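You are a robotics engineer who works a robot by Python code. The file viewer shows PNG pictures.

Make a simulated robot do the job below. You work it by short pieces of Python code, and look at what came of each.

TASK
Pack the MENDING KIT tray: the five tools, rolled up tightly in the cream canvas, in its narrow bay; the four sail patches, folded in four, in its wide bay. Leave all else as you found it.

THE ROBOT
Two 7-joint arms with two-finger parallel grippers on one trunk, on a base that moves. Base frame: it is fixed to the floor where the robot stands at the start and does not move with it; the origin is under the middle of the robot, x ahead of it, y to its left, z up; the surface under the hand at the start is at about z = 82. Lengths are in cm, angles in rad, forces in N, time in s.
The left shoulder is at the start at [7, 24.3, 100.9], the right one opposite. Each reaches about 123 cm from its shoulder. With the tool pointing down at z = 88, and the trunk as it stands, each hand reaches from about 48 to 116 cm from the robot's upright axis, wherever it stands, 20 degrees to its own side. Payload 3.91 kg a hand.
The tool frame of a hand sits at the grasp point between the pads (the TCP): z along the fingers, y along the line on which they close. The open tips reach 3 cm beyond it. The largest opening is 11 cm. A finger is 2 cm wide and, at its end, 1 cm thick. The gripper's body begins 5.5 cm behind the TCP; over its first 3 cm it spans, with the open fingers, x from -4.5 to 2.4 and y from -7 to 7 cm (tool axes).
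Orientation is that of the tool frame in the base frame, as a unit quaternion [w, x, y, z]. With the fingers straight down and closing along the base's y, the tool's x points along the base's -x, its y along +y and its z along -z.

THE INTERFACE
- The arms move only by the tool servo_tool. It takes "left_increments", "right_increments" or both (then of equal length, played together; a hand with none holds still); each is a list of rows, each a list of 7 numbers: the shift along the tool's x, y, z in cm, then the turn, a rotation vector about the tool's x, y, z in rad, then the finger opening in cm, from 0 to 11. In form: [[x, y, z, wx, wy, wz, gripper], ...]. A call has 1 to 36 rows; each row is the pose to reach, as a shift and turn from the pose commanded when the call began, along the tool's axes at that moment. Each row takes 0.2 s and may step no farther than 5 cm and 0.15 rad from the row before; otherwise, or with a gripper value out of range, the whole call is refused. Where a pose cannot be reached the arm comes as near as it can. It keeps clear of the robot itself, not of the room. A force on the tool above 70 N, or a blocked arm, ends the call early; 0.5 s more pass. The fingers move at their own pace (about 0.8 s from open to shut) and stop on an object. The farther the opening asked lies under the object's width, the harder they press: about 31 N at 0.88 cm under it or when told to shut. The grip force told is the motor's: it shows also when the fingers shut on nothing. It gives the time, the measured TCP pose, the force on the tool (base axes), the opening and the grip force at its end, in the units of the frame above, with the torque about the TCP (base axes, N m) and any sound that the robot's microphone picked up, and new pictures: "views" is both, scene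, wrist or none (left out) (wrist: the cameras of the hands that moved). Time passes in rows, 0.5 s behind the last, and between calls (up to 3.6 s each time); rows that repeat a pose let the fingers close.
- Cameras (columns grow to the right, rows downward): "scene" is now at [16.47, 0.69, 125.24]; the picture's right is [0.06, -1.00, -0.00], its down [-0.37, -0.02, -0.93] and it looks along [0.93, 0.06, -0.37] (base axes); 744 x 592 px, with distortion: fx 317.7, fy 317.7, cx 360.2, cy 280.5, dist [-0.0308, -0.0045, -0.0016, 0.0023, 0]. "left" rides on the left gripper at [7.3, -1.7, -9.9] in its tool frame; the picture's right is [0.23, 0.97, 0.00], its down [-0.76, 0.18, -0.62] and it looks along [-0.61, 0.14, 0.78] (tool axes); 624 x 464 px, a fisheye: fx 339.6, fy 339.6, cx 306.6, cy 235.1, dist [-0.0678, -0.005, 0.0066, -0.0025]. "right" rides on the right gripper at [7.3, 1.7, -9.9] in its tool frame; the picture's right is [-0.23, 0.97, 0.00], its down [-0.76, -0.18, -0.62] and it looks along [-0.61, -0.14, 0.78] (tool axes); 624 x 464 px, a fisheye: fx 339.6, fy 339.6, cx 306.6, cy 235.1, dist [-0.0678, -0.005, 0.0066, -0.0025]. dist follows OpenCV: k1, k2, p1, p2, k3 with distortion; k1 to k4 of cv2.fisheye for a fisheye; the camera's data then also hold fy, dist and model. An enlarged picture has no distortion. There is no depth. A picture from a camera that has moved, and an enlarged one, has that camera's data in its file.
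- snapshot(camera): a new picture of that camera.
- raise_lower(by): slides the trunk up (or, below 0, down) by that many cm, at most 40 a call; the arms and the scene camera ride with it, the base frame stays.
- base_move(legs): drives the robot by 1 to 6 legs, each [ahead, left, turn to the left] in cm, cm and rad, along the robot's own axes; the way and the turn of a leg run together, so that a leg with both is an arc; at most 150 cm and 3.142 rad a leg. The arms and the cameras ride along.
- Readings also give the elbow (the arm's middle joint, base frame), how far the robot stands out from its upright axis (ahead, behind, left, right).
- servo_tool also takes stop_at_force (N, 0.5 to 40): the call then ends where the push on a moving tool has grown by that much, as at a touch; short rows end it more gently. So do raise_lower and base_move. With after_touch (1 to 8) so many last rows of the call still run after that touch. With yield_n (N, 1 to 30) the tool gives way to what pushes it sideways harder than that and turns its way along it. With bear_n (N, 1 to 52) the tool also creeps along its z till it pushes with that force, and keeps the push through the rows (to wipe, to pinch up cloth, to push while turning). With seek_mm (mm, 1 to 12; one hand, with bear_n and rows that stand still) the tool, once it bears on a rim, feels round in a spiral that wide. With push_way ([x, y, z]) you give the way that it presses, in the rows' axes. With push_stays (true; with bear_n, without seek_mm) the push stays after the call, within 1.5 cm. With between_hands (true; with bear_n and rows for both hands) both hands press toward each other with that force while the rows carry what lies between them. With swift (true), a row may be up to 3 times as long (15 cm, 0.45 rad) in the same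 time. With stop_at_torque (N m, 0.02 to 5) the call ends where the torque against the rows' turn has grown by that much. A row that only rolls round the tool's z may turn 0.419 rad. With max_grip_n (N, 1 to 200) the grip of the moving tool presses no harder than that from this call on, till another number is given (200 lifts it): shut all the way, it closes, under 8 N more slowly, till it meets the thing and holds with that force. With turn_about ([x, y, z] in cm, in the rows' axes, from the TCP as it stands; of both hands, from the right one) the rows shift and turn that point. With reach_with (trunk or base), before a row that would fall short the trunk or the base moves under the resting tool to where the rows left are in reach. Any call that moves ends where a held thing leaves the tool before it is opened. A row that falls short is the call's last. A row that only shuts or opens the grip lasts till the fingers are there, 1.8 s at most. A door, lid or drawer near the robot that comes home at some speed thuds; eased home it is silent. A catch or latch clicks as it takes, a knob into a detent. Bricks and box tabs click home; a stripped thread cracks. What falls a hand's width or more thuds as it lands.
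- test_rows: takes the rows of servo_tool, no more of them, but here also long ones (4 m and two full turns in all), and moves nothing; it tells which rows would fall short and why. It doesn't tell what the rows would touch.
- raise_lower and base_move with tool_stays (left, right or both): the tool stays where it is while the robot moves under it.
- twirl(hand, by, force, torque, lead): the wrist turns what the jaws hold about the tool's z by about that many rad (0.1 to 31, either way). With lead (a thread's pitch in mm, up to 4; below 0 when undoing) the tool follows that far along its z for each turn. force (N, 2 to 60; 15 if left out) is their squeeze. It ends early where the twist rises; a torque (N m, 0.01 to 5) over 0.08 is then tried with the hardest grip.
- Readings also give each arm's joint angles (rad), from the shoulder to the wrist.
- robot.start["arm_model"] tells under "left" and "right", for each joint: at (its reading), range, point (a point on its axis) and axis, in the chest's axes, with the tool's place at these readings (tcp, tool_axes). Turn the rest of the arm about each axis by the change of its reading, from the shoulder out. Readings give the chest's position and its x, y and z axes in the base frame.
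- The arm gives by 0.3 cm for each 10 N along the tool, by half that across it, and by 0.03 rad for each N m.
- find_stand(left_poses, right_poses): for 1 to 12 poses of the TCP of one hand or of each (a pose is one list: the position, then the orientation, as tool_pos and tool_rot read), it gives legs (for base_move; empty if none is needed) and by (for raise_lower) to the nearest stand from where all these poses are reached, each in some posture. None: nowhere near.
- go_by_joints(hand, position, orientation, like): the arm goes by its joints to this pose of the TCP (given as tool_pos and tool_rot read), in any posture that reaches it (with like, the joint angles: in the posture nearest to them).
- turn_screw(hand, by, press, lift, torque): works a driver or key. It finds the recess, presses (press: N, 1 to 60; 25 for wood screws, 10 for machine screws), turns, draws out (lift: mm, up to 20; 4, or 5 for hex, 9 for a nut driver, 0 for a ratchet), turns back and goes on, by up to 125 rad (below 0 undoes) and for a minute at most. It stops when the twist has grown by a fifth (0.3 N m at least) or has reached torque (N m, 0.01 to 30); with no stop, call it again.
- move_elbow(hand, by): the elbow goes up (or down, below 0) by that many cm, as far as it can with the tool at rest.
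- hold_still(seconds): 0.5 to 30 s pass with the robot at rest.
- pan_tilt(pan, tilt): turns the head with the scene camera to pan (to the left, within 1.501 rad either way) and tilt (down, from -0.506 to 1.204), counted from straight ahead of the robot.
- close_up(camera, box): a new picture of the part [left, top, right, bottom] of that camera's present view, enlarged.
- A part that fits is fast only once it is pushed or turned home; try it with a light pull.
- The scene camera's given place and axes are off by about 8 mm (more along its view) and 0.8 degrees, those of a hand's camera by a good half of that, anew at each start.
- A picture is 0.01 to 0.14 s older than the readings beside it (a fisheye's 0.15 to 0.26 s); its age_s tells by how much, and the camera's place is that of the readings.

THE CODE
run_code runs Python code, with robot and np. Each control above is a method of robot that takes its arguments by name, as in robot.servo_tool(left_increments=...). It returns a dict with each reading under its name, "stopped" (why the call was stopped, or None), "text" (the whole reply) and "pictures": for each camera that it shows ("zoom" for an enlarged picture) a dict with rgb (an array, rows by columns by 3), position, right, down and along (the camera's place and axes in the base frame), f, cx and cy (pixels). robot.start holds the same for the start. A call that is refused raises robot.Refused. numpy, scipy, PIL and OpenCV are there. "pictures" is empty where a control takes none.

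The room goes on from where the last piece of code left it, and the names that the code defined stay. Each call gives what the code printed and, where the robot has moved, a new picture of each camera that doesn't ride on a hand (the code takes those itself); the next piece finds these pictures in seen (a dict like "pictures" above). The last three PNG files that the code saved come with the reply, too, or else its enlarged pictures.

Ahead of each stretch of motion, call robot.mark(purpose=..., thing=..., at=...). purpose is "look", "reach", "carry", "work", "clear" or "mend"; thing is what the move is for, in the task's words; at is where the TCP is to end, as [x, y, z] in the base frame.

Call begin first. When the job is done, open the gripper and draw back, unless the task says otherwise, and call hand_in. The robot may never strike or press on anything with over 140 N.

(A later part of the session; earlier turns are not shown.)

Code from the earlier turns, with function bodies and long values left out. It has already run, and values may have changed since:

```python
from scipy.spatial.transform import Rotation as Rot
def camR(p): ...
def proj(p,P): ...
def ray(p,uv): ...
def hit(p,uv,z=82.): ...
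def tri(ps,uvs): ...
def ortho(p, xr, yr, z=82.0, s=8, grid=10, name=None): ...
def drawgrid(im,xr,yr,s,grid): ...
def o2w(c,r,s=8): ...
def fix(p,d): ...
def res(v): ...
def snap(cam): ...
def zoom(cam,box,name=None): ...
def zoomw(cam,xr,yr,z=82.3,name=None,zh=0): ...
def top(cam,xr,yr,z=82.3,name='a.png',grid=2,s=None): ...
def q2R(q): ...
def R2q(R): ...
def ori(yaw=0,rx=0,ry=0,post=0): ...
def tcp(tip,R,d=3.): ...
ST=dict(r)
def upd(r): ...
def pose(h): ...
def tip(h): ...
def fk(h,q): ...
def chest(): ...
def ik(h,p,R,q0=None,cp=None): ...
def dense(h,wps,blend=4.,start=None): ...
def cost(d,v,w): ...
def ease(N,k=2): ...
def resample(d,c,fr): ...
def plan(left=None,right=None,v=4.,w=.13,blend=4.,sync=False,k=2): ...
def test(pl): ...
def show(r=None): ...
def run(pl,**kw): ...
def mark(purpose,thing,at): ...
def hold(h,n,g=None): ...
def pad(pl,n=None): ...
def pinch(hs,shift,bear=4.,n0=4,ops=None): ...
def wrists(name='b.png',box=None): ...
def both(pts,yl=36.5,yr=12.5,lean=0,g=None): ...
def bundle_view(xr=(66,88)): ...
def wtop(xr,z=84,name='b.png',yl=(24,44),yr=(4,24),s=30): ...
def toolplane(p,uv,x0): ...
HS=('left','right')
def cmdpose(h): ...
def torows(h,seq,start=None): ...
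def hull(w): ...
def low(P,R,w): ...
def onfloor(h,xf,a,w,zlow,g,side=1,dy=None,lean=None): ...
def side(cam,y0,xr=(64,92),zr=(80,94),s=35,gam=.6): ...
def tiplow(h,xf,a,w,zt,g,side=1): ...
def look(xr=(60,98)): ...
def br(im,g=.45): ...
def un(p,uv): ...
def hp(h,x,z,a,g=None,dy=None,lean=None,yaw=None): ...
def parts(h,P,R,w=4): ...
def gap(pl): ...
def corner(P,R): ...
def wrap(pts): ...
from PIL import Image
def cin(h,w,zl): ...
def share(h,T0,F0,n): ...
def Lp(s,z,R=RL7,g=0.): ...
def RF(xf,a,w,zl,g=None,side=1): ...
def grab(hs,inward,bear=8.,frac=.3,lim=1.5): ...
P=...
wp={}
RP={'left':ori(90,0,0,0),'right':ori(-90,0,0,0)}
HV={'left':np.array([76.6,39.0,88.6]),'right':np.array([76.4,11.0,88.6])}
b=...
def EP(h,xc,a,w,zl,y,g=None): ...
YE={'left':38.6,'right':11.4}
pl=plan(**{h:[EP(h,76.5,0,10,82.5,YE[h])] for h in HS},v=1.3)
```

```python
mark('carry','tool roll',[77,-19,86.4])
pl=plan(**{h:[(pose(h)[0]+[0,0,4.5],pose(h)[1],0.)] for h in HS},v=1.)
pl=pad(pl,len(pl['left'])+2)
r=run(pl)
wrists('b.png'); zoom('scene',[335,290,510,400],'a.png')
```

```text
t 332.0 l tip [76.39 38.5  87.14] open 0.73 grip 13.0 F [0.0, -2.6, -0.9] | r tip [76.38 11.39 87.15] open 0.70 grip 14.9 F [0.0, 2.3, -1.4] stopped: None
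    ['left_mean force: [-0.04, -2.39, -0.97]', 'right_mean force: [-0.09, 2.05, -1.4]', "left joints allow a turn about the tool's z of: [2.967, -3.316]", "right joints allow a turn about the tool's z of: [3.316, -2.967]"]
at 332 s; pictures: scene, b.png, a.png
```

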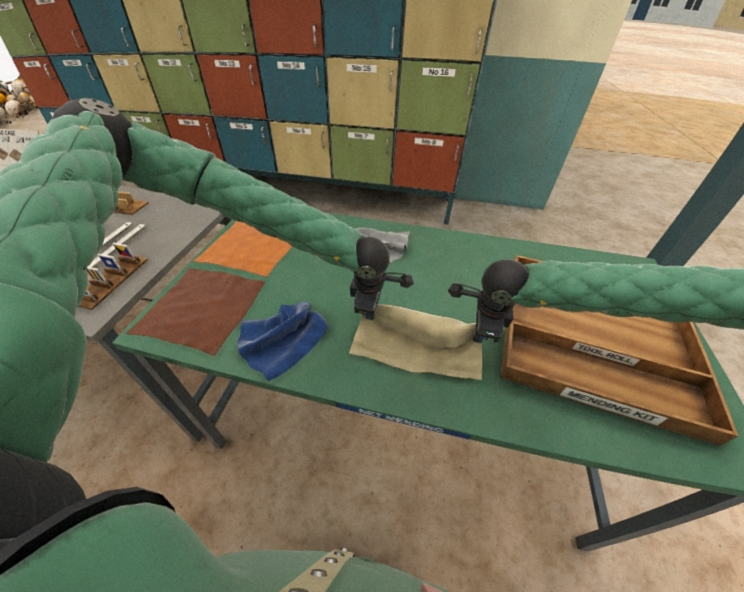

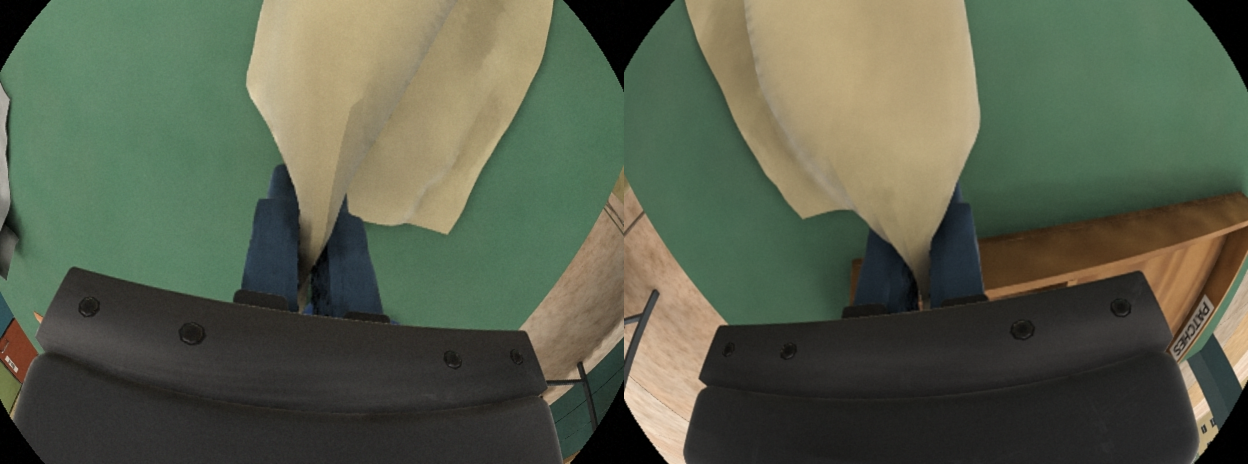

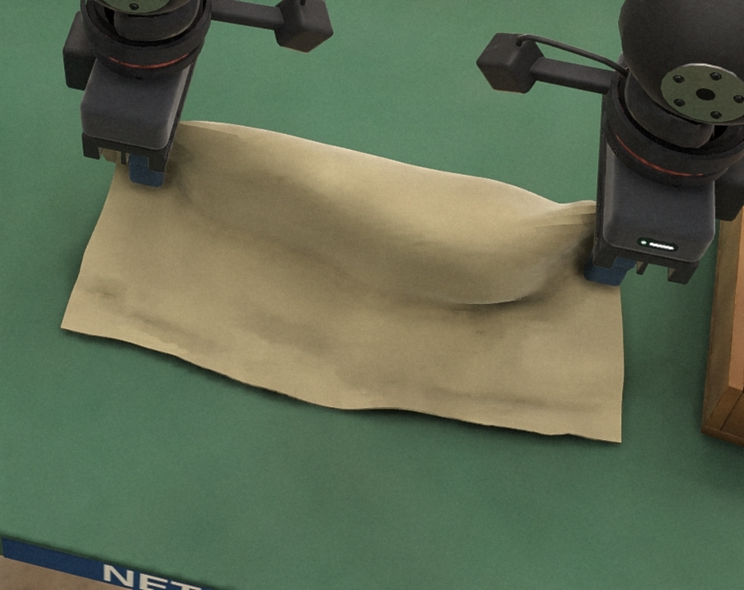

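```python
TY=-6.3; U=np.array([np.cos(np.radians(TY)),np.sin(np.radians(TY)),0]); V=np.array([-U[1],U[0],0]); NB=np.array([74.5,-19.,0])
SP=(tip('left')-tip('right'))[1]/2
def RH(c,yaw,a,g=0.):
    d=Rot.from_euler('z',yaw,degrees=True).apply([0,SP,0]); o={}
    for h,sg in(('left',1),('right',-1)):
        R=ori(sg*90,0,a,yaw); o[h]=(tcp(np.array(c,float)+sg*d,R),R,g)
    return o
def both(L,**kw): return plan(**{h:[x[h] for x in L] for h in HS},sync=True,**kw)
L_=[RH([77,24,99],0,-6),RH([83,-2,102],-3.5,0),RH(NB+U*13+[0,0,101],TY,5),RH(NB+U*13+[0,0,96],TY,5)]
pl=both(L_,v=2.8,blend=5.,k=4); print(SP,len(pl['left']),gap(pl).min(),test(pl)['text'][:300])
pl2=both([RH(NB+U*2+[0,0,83.5],TY,8)],v=2.8); print(test(pl2)['text'][:300])
```

```text
13.555 26 9.1 every row is in reach
every row is in reach
at 332 s; pictures: scene
```

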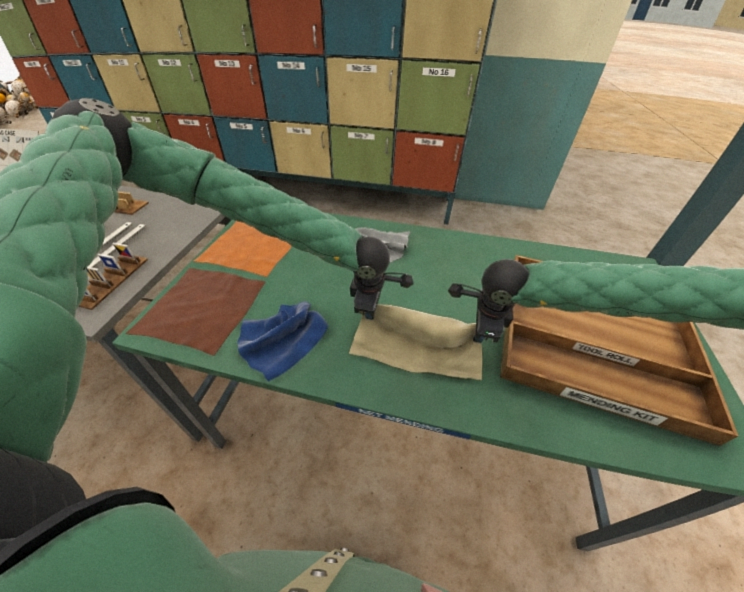

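```python
L_=[RH([77,24,99.5],0,-6),RH([84,-2,102],-3.5,0),RH(NB+U*15+[0,0,101],TY,5),RH(NB+U*15+[0,0,96.5],TY,5)]
pl=both(L_,v=2.8,blend=5.,k=4)
r=run(pl)
r=upd(robot.pan_tilt(pan=-0.45,tilt=0.75))
wrists('b.png'); p_=zoomw('scene',(62,100),(-44,6),84,'a.png',zh=16)
```

```text
t 338.4 l tip [90.85 -7.26 96.26] open 0.73 grip 12.5 F [0.2, -1.5, -1.0] | r tip [ 87.95 -34.05  96.38] open 0.70 grip 14.5 F [0.4, 1.8, -1.4] stopped: None
    ["left joints allow a turn about the tool's z of: [2.269, -3.665]", "right joints allow a turn about the tool's z of: [4.189, -1.745]"]
at 340 s; pictures: scene, b.png, a.png
```

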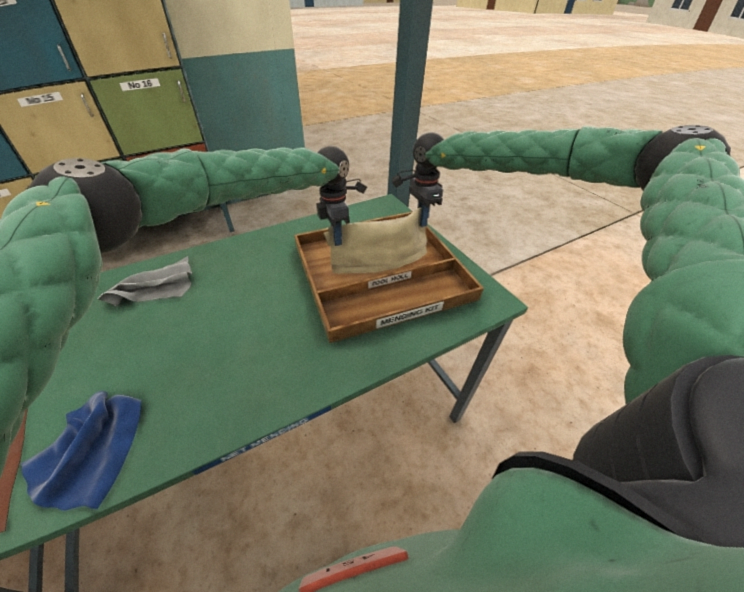

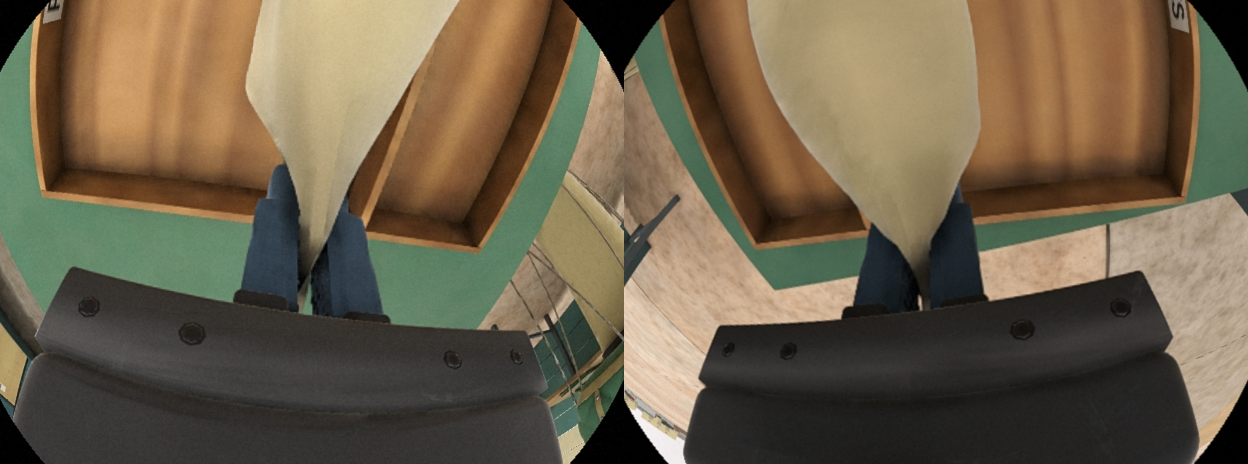

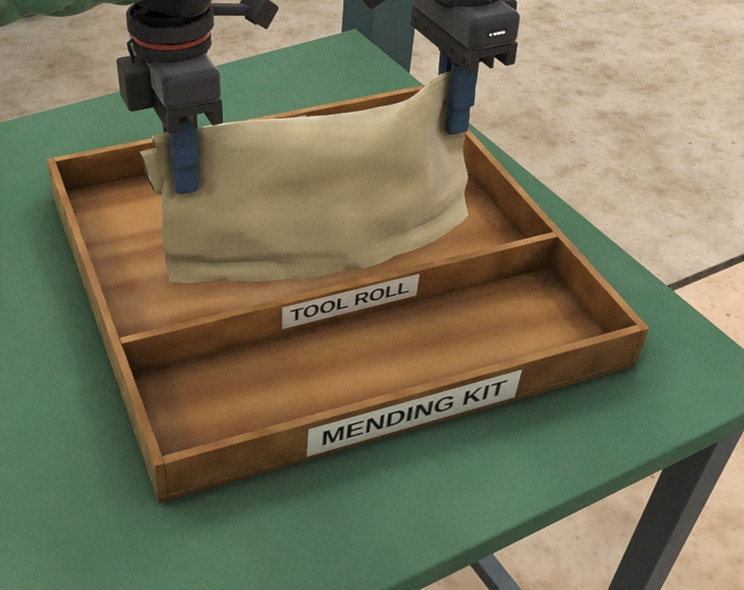

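```python
mark('carry','tool roll',NB+U*1.3+[0,0,87])
L_=[RH(NB+U*12+[0,0,92.5],TY,10),RH(NB+U*1.0+[0,0,90.8],TY,15),RH(NB+U*1.0+[0,0,86],TY,15)]
pl=both(L_,v=1.8,blend=2.5,k=3); print(len(pl['left']))
r=run(pl)
wrists('b.png'); p_=zoomw('scene',(62,92),(-44,6),84,'a.png',zh=10)
```

```text
14
t 343.6 l tip [76.95 -5.54 85.95] open 0.73 grip 13.4 F [0.2, -1.6, -1.0] | r tip [ 73.94 -32.5   86.08] open 0.70 grip 14.7 F [0.5, 1.7, -1.0] stopped: None
    ["left joints allow a turn about the tool's z of: [2.618, -3.665]", "right joints allow a turn about the tool's z of: [4.014, -1.92]"]
at 344 s; pictures: scene, b.png, a.png
```

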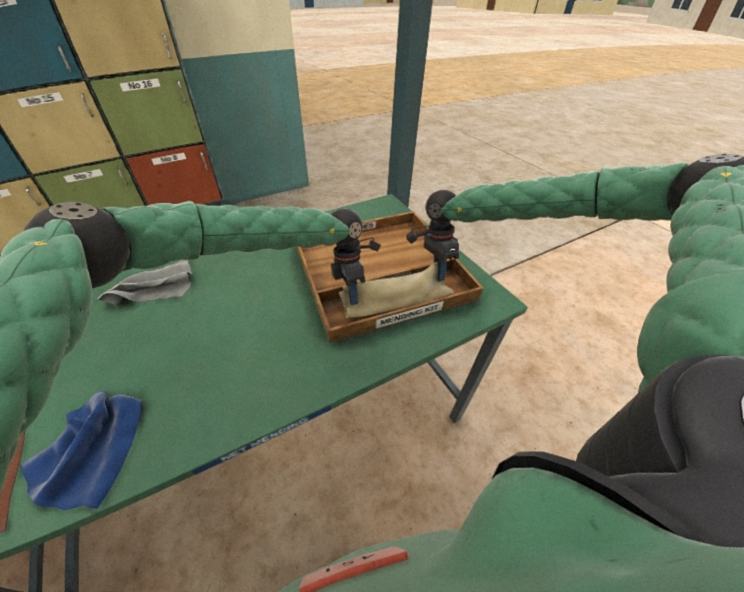

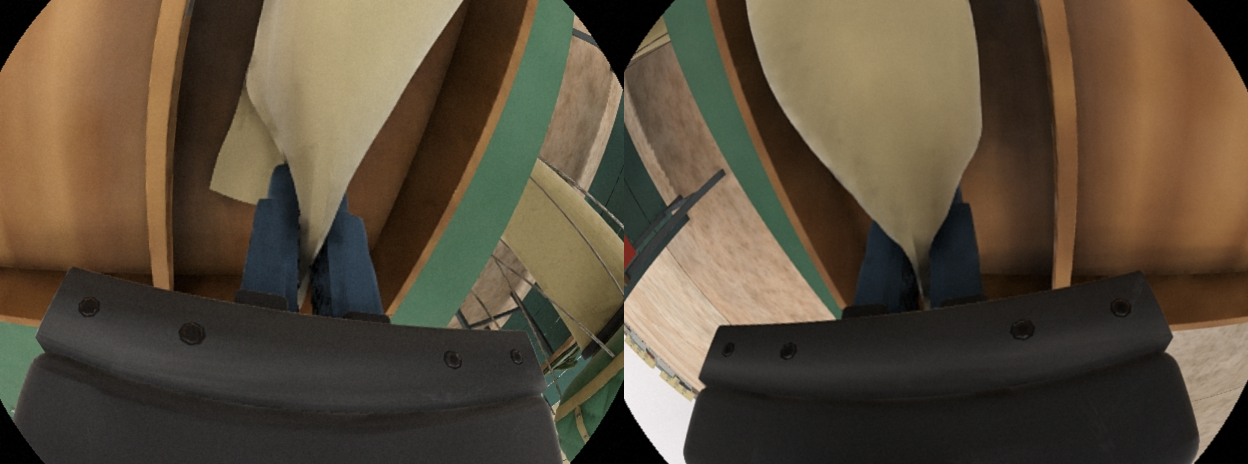

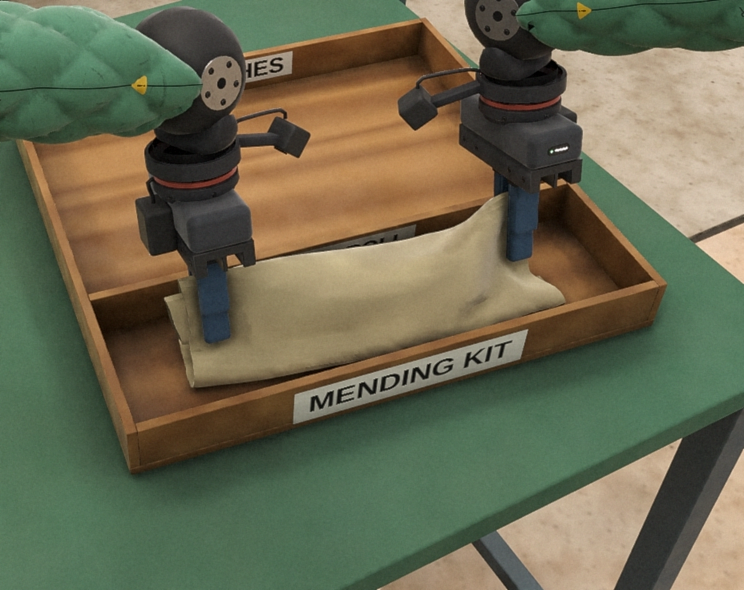

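```python
p_=zoom('scene',[395,255,470,315],'a.png')
ia=ortho(snap('left'),(64,86),(-22,2),z=83,s=26,grid=2); ib=ortho(snap('right'),(62,84),(-42,-18),z=83,s=26,grid=2)
Image.fromarray(np.hstack([br(ia,.7),br(ib,.7)])).save('b.png')
```

```text
at 344 s; pictures: a.png, b.png
```

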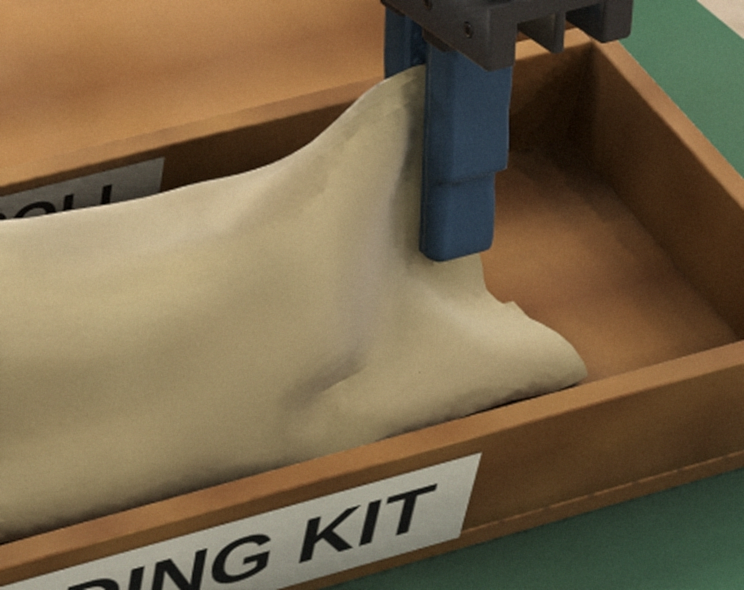

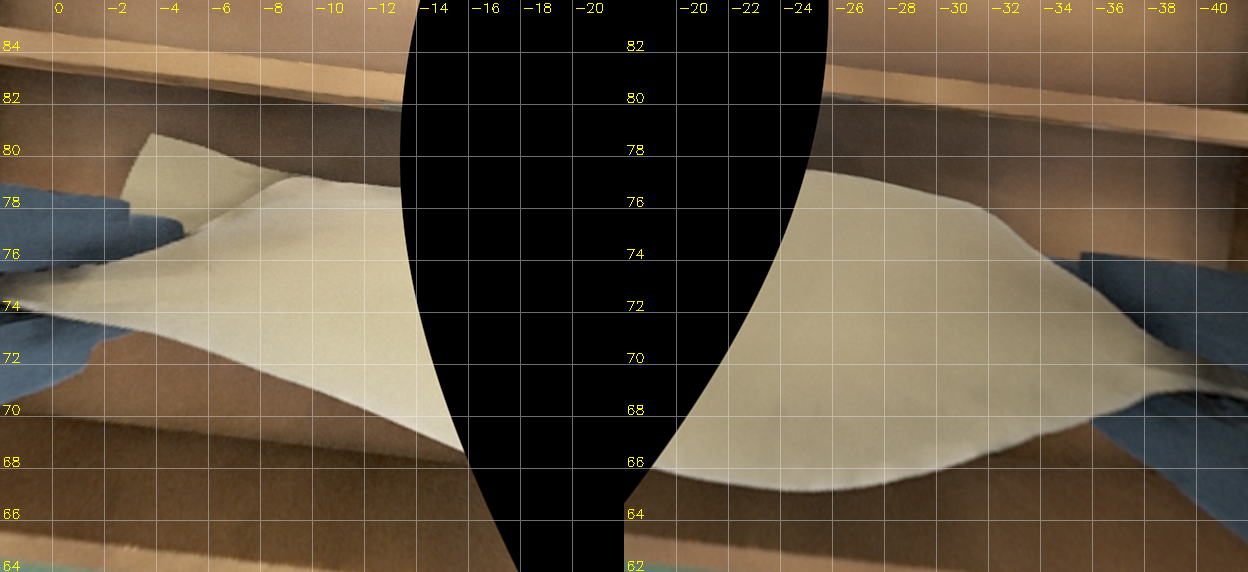

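```python
mark('mend','tool roll: lay its tail under it',NB+U*2.4+[0,0,89])
L_=[RH(NB+U*3+[0,0,96.5],TY,6),RH(NB+U*14+[0,0,99.5],TY,0),RH(NB+U*16+[0,0,95],TY,0),RH(NB+U*13+[0,0,90.3],TY,0),RH(NB+U*5+[0,0,89.7],TY,0),RH(NB+U*2.6+[0,0,88.6],TY,2),RH(NB+U*2.4+[0,0,86],TY,5)]
pl=both(L_,v=2.2,blend=1.8,k=3); print(len(pl['left']))
r=run(pl)
p_=zoomw('scene',(62,92),(-44,6),84,'a.png',zh=10)
ia=ortho(snap('left'),(64,88),(-22,2),z=85,s=26,grid=2); ib=ortho(snap('right'),(62,86),(-42,-18),z=85,s=26,grid=2)
Image.fromarray(np.hstack([br(ia,.7),br(ib,.7)])).save('b.png')
```

```text
23
t 348.7 l tip [78.37 -5.8  86.07] open 0.70 grip 12.4 F [0.2, -1.4, -1.0] | r tip [ 75.35 -32.74  85.99] open 0.70 grip 14.5 F [0.4, 1.1, -1.2] stopped: None
    ["left joints allow a turn about the tool's z of: [2.618, -3.491]", "right joints allow a turn about the tool's z of: [4.014, -1.92]"]
at 349 s; pictures: scene, a.png, b.png
```

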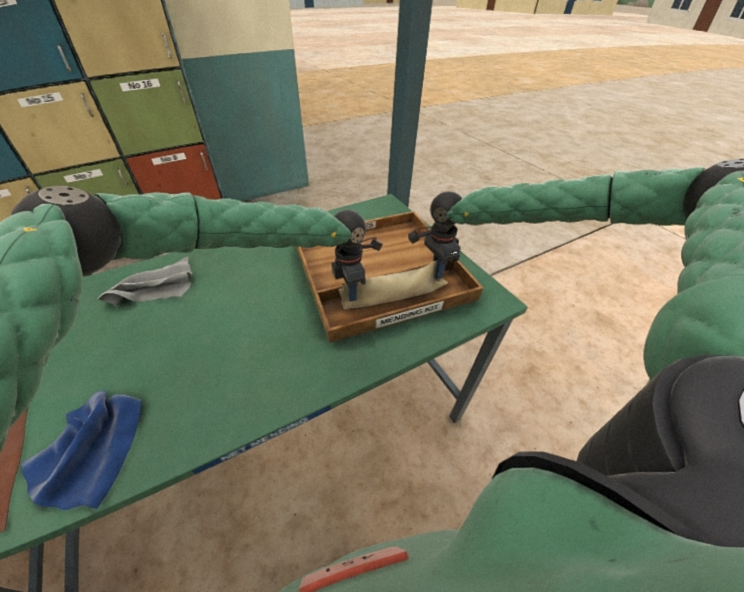

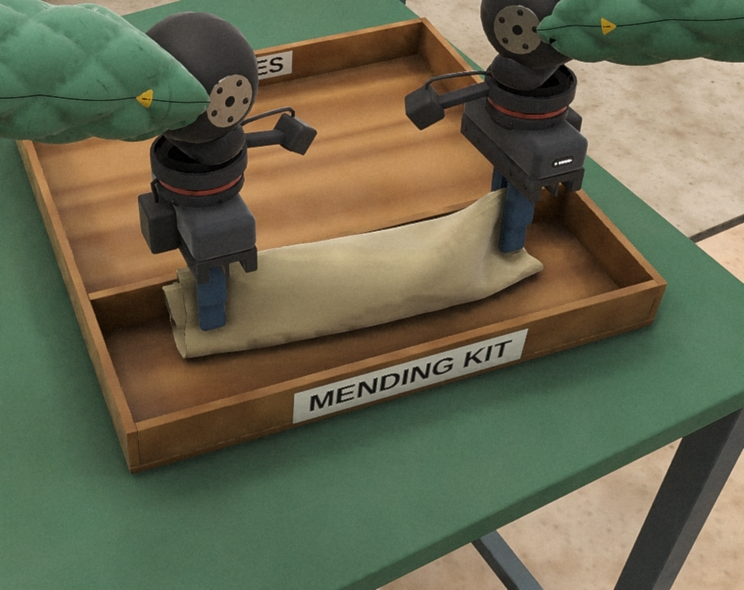

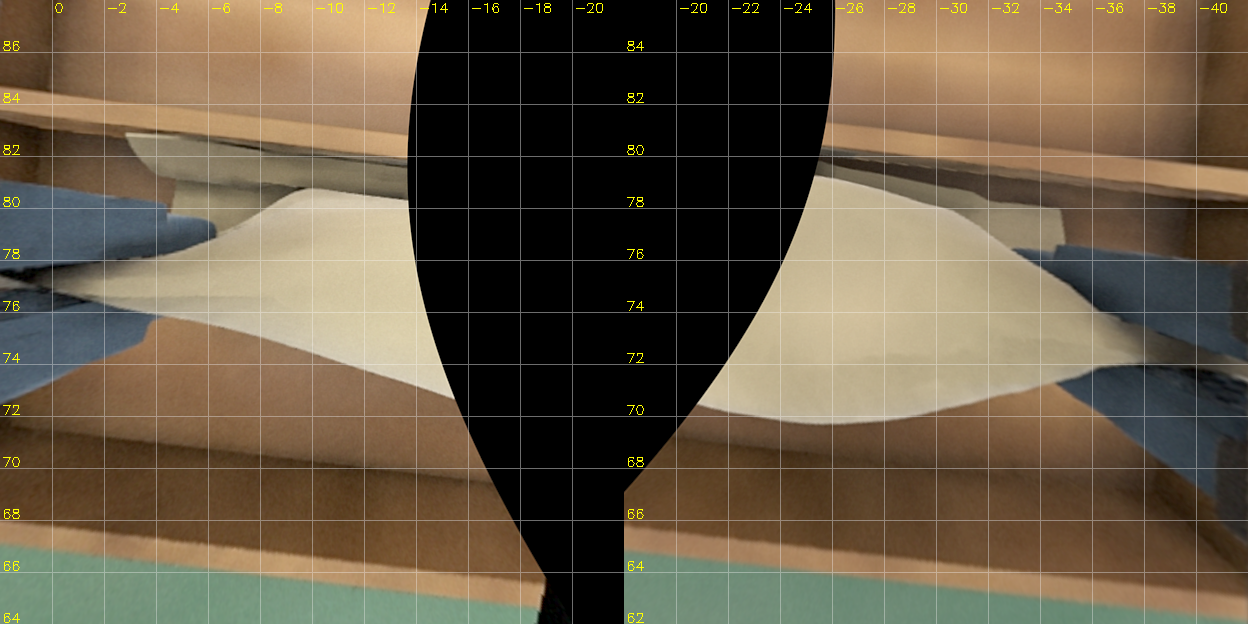

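```python
mark('carry','tool roll',NB+U*2.2+[0,0,86.4])
pl=both([RH(NB+U*2.15+[0,0,83.45],TY-.8,11)],v=.6)
r=run(pl,stop_at_force=8)
c0=(tip('left')+tip('right'))/2
mark('clear','tool roll',c0-U*2+[0,0,14])
L_=[RH(c0-U*(g-.7)/2*.75,TY-.8,11-(g-.7)*1.2,g) for g in (1.6,2.6,3.6,4.6,5.6,6.2)]
pl={h:[x[h] for x in L_] for h in HS}
c1=c0-U*2.05
L2=[RH(c1+[0,0,dz],TY-.8,4,6.2) for dz in (.3,1.2,2.8,5,7.2,9,10,10.4)]
for h in HS: pl[h]+=[x[h] for x in L2]
r=run(pl)
p_=zoomw('scene',(62,92),(-44,6),84,'a.png',zh=10)
ia=ortho(snap('left'),(64,88),(-22,2),z=85,s=26,grid=2); ib=ortho(snap('right'),(62,86),(-42,-18),z=85,s=26,grid=2)
Image.fromarray(np.hstack([br(ia,.7),br(ib,.7)])).save('b.png')
```

```text
t 350.5 l tip [78.31 -5.8  83.69] open 0.70 grip 12.8 F [-0.1, -1.2, 4.7] | r tip [ 75.03 -32.74  83.65] open 0.70 grip 14.4 F [1.1, 0.9, 3.7] stopped: None
    ["left joints allow a turn about the tool's z of: [2.443, -3.665]", "right joints allow a turn about the tool's z of: [4.014, -1.92]"]
t 353.9 l tip [76.36 -5.55 93.96] open 6.24 grip 0.1 F [0.2, -0.1, 0.1] | r tip [ 73.01 -32.49  94.02] open 6.16 grip 0.2 F [0.0, 0.3, 0.1] stopped: None
    ["left joints allow a turn about the tool's z of: [2.618, -3.491]", "right joints allow a turn about the tool's z of: [3.84, -1.92]"]
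at 354 s; pictures: scene, a.png, b.png
```

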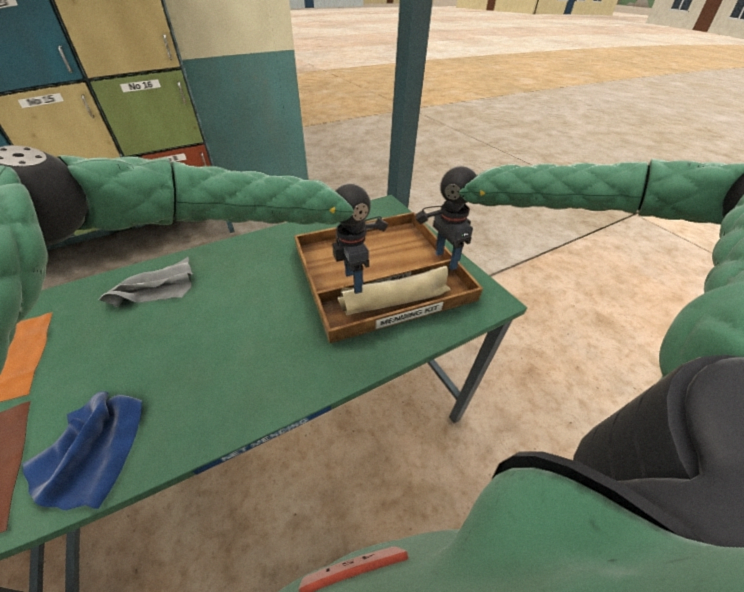

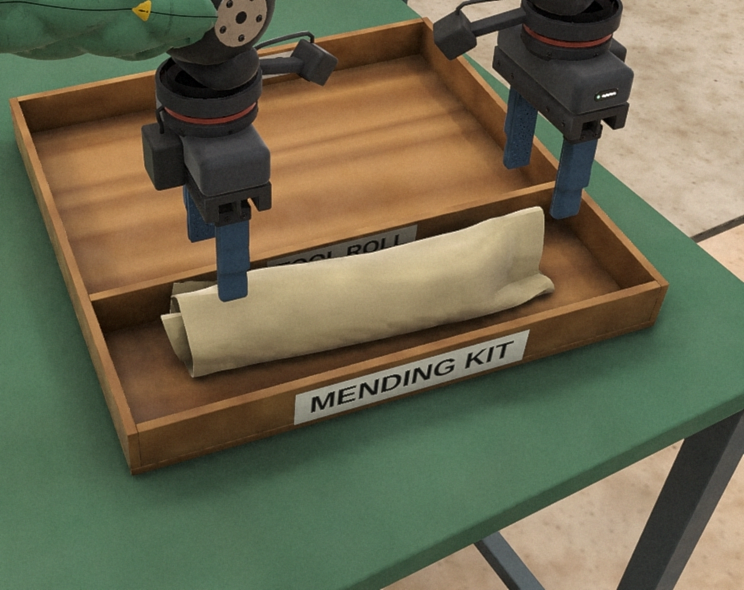

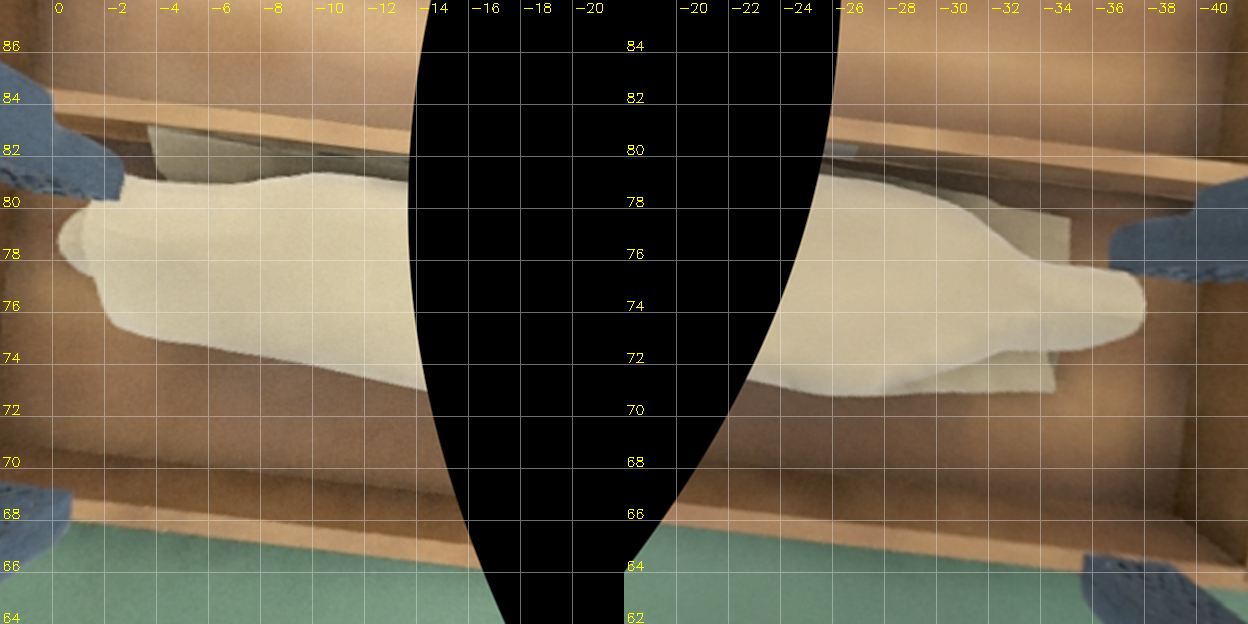

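```python
RT=ori(-90,0,0,TY); RTL=ori(90,0,0,TY)
def bay(u,v,z): return NB+U*u+V*v+[0,0,z]
mark('work','tool roll: pat it down and snug it to the divider',bay(-2,-4,86.5))
pq=plan(left=[(tcp([74,8,99],RTL),RTL,6.2),(tcp([72,22,99],ori(90)),ori(90),6.2)],v=3.)['left']
pr=plan(right=[(tcp([74.6,-33.3,93.5],RT),RT,0.),(tcp([74.7,-33.3,86.0],RT),RT,0.)],v=1.3,blend=1.)['right']
pr=[(pose('right')[0],pose('right')[1],0.)]*1+pr
pl=pad({'left':pq,'right':pr}); print(len(pq),len(pr),gap(pl).min())
r=run(pl)
r=run(plan(right=[(tcp([74.4,-33.3,91],RT),RT,0.),(tcp(bay(-4.6,-5,91),RT),RT,0.),(tcp(bay(-4.7,-4,83.9),RT),RT,0.)],v=2.2,blend=2.))
p_=zoomw('scene',(62,92),(-44,6),84,'a.png',zh=10)
ia=ortho(snap('right'),(62,88),(-40,-6),z=85,s=28,grid=2); Image.fromarray(br(ia,.7)).save('b.png')
```

```text
12 10 9.9
t 356.8 l tip [71.99 21.97 99.  ] open 6.24 grip 0.0 F [0.1, -0.7, -0.1] | r tip [ 74.68 -33.25  85.91] open 0.00 grip 21.9 F [-0.1, 0.1, -0.1] stopped: None
    ["left joints allow a turn about the tool's z of: [2.793, -3.316]", "right joints allow a turn about the tool's z of: [3.84, -1.92]"]
t 359.6 l tip [71.94 21.97 98.97] open 6.24 grip 0.1 F [0.2, -0.6, 0.1] | r tip [ 69.39 -22.45  83.88] open 0.00 grip 21.5 F [0.1, 0.3, 0.0] stopped: None
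    ["right joints allow a turn about the tool's z of: [3.665, -2.269]"]
at 360 s; pictures: scene, a.png, b.png
```

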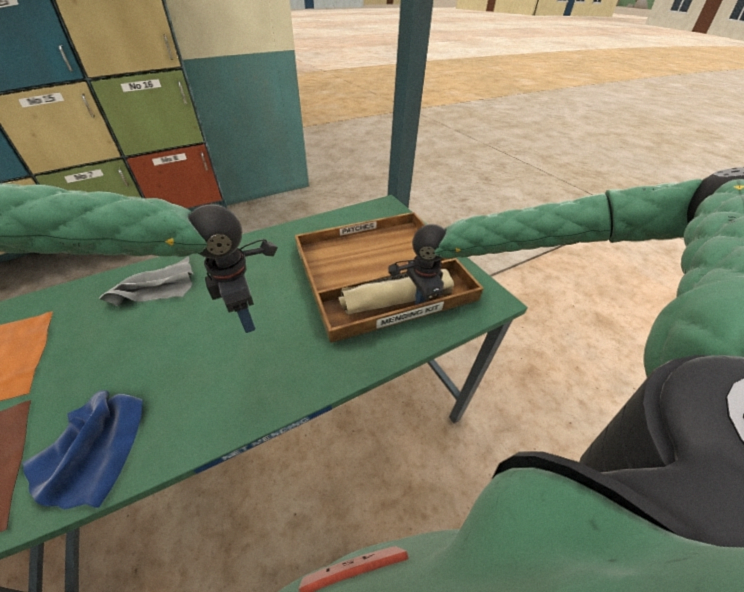

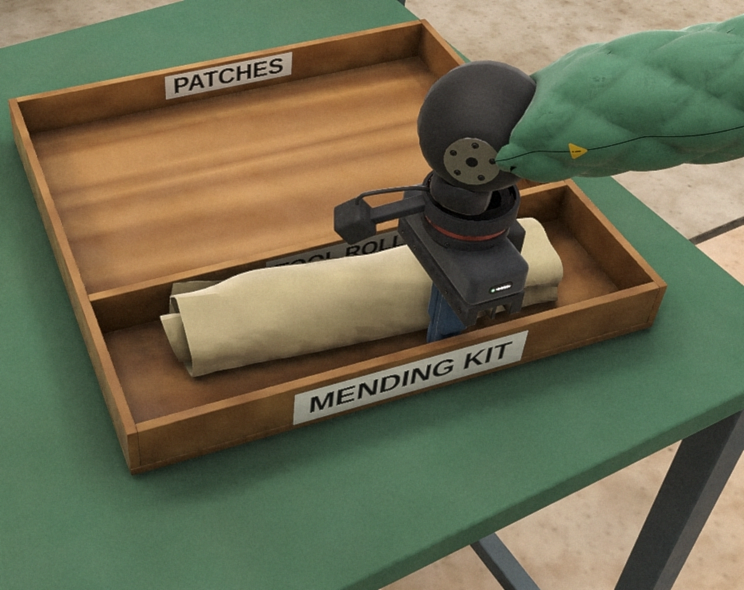

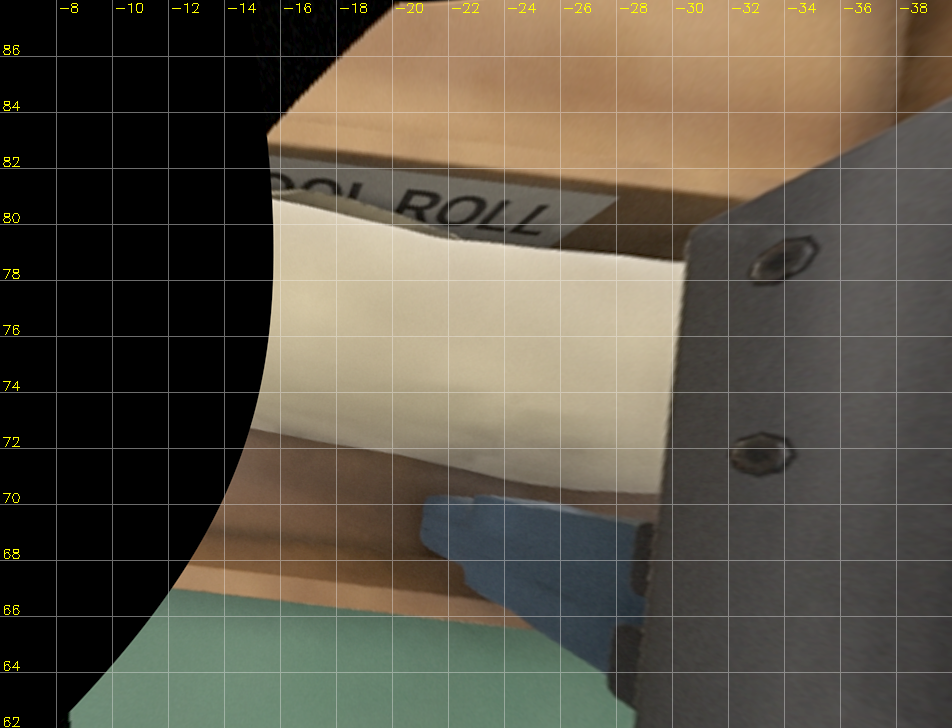

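```python
r=run(plan(right=[(tcp(bay(-2.0,-4,83.9),RT),RT,0.)],v=.45),stop_at_force=2.5)
t1=tip('right'); print((t1-NB)@U)
mark('clear','tool roll',t1+[-1,4,16])
r=run(plan(right=[(tcp(t1-U*1.2+[0,0,.3],RT),RT,0.),(tcp(t1-U*1.5+[0,0,7],RT),RT,0.),(tcp([73,-14,101],RT),RT,4.)],v=2.5,blend=1.5))
p_=zoomw('scene',(62,92),(-44,6),84,'a.png',zh=10)
ia=ortho(snap('right'),(62,88),(-42,2),z=85,s=24,grid=2); Image.fromarray(br(ia,.7)).save('b.png')
```

```text
t 361.6 l tip [71.93 21.97 98.98] open 6.24 grip 0.0 F [0.0, -0.3, 0.0] | r tip [ 72.04 -22.73  83.92] open 0.00 grip 22.1 F [-0.8, -0.1, 0.6] stopped: None
    ["right joints allow a turn about the tool's z of: [3.665, -2.269]"]
-2.0349890439154223
t 364.3 l tip [71.93 21.95 98.98] open 6.24 grip 0.0 F [0.4, -0.5, -0.1] | r tip [ 73.01 -14.1  101.11] open 4.00 grip 0.1 F [0.4, 0.0, 0.0] stopped: None
    ["right joints allow a turn about the tool's z of: [3.491, -2.269]"]
at 364 s; pictures: scene, a.png, b.png
```

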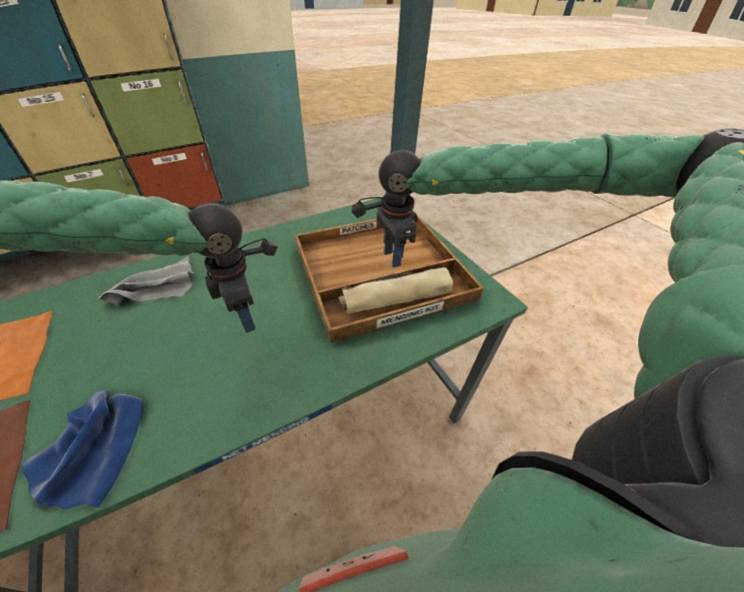

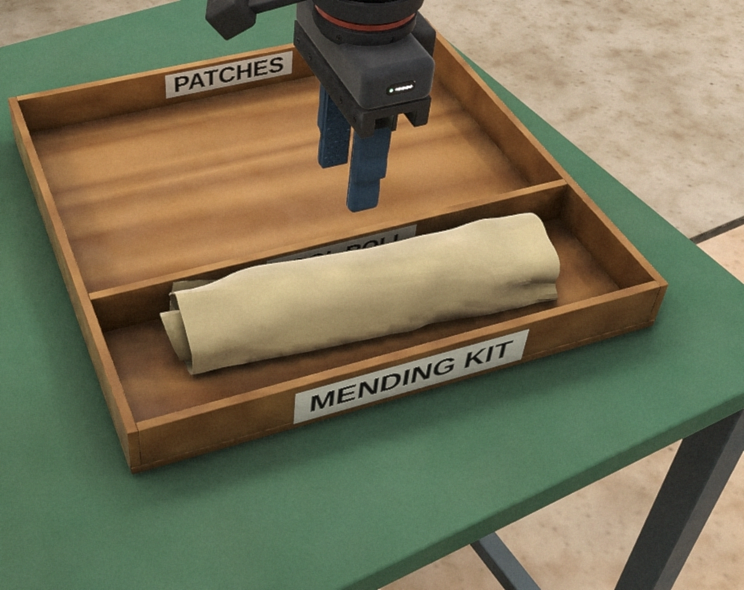

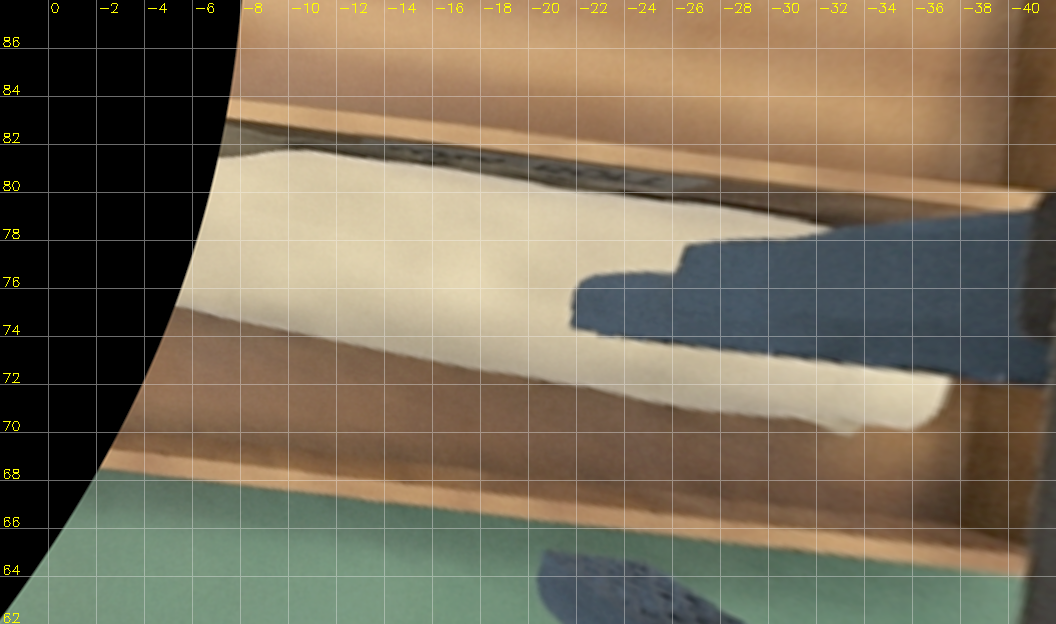

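```python
show()
print({k:ST[k] for k in ST if 'base' in k or 'chest' in k or 'stands' in k})
mark('look','sail patches',tip('left'))
r=upd(robot.pan_tilt(pan=0.5,tilt=0.75))
top('scene',(50,134),(0,110),82.3,'a.png',grid=5)
```

```text
t 364.3 l tip [71.93 21.95 98.98] open 6.24 grip 0.0 F [0.4, -0.5, -0.1] | r tip [ 73.01 -14.1  101.11] open 4.00 grip 0.1 F [0.4, 0.0, 0.0] stopped: None
{'stands out': [71.0, 27.0, 52.0, 83.0], 'chest position': [9.31, 23.9, 130.68], 'chest axes': [[1.0, -0.0024, -0.0091], [0.0024, 1.0, 0.0028], [0.0091, -0.0028, 1.0]]}
a.png scale 10.0 top x 134 left y 110
at 366 s; pictures: scene, a.png
```

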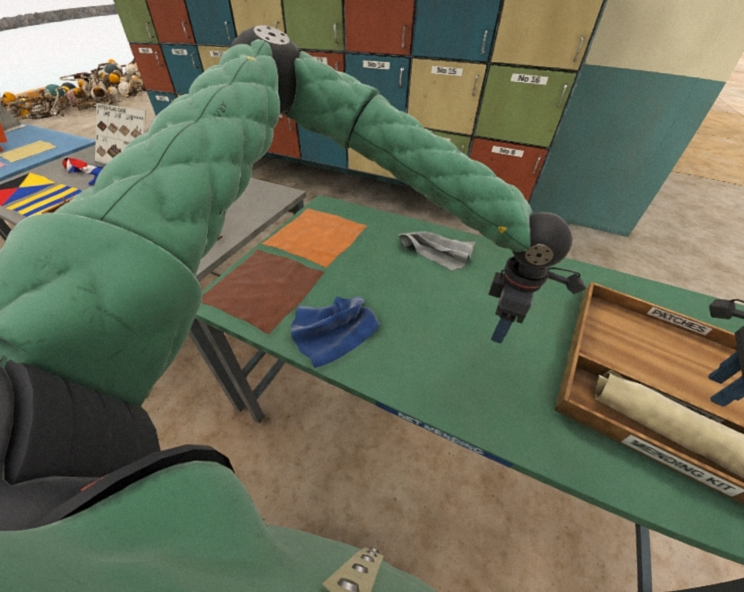

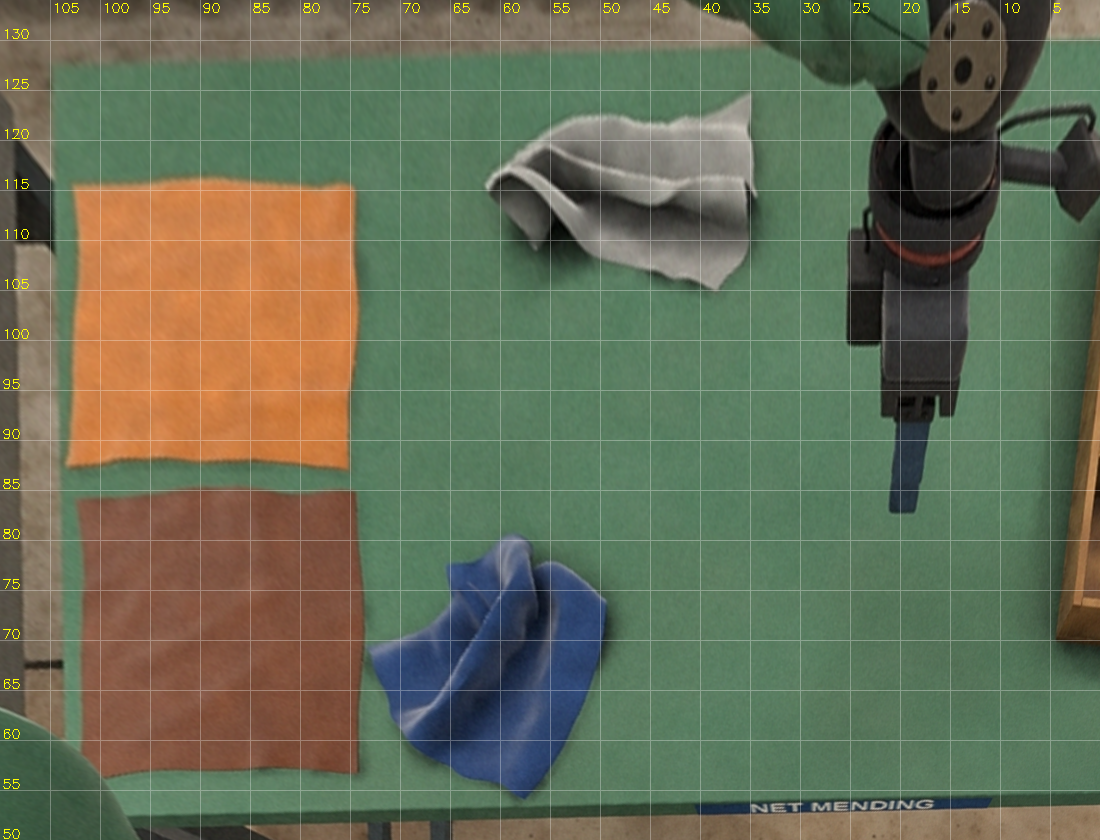

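```python
top('scene',(50,84),(46,78),82.6,'a.png')
top('scene',(100,128),(30,66),82.6,'b.png')
za=zoomw('scene',(52,82),(48,76),83,zh=3); zb=zoomw('scene',(103,126),(33,63),83,zh=3)
Image.fromarray(np.hstack([br(za['rgb'],.6),br(zb['rgb'],.8)])).save('c.png')
```

```text
a.png scale 26.47 top x 84 left y 78
b.png scale 30.56 top x 128 left y 66
at 366 s; pictures: a.png, b.png, c.png
```

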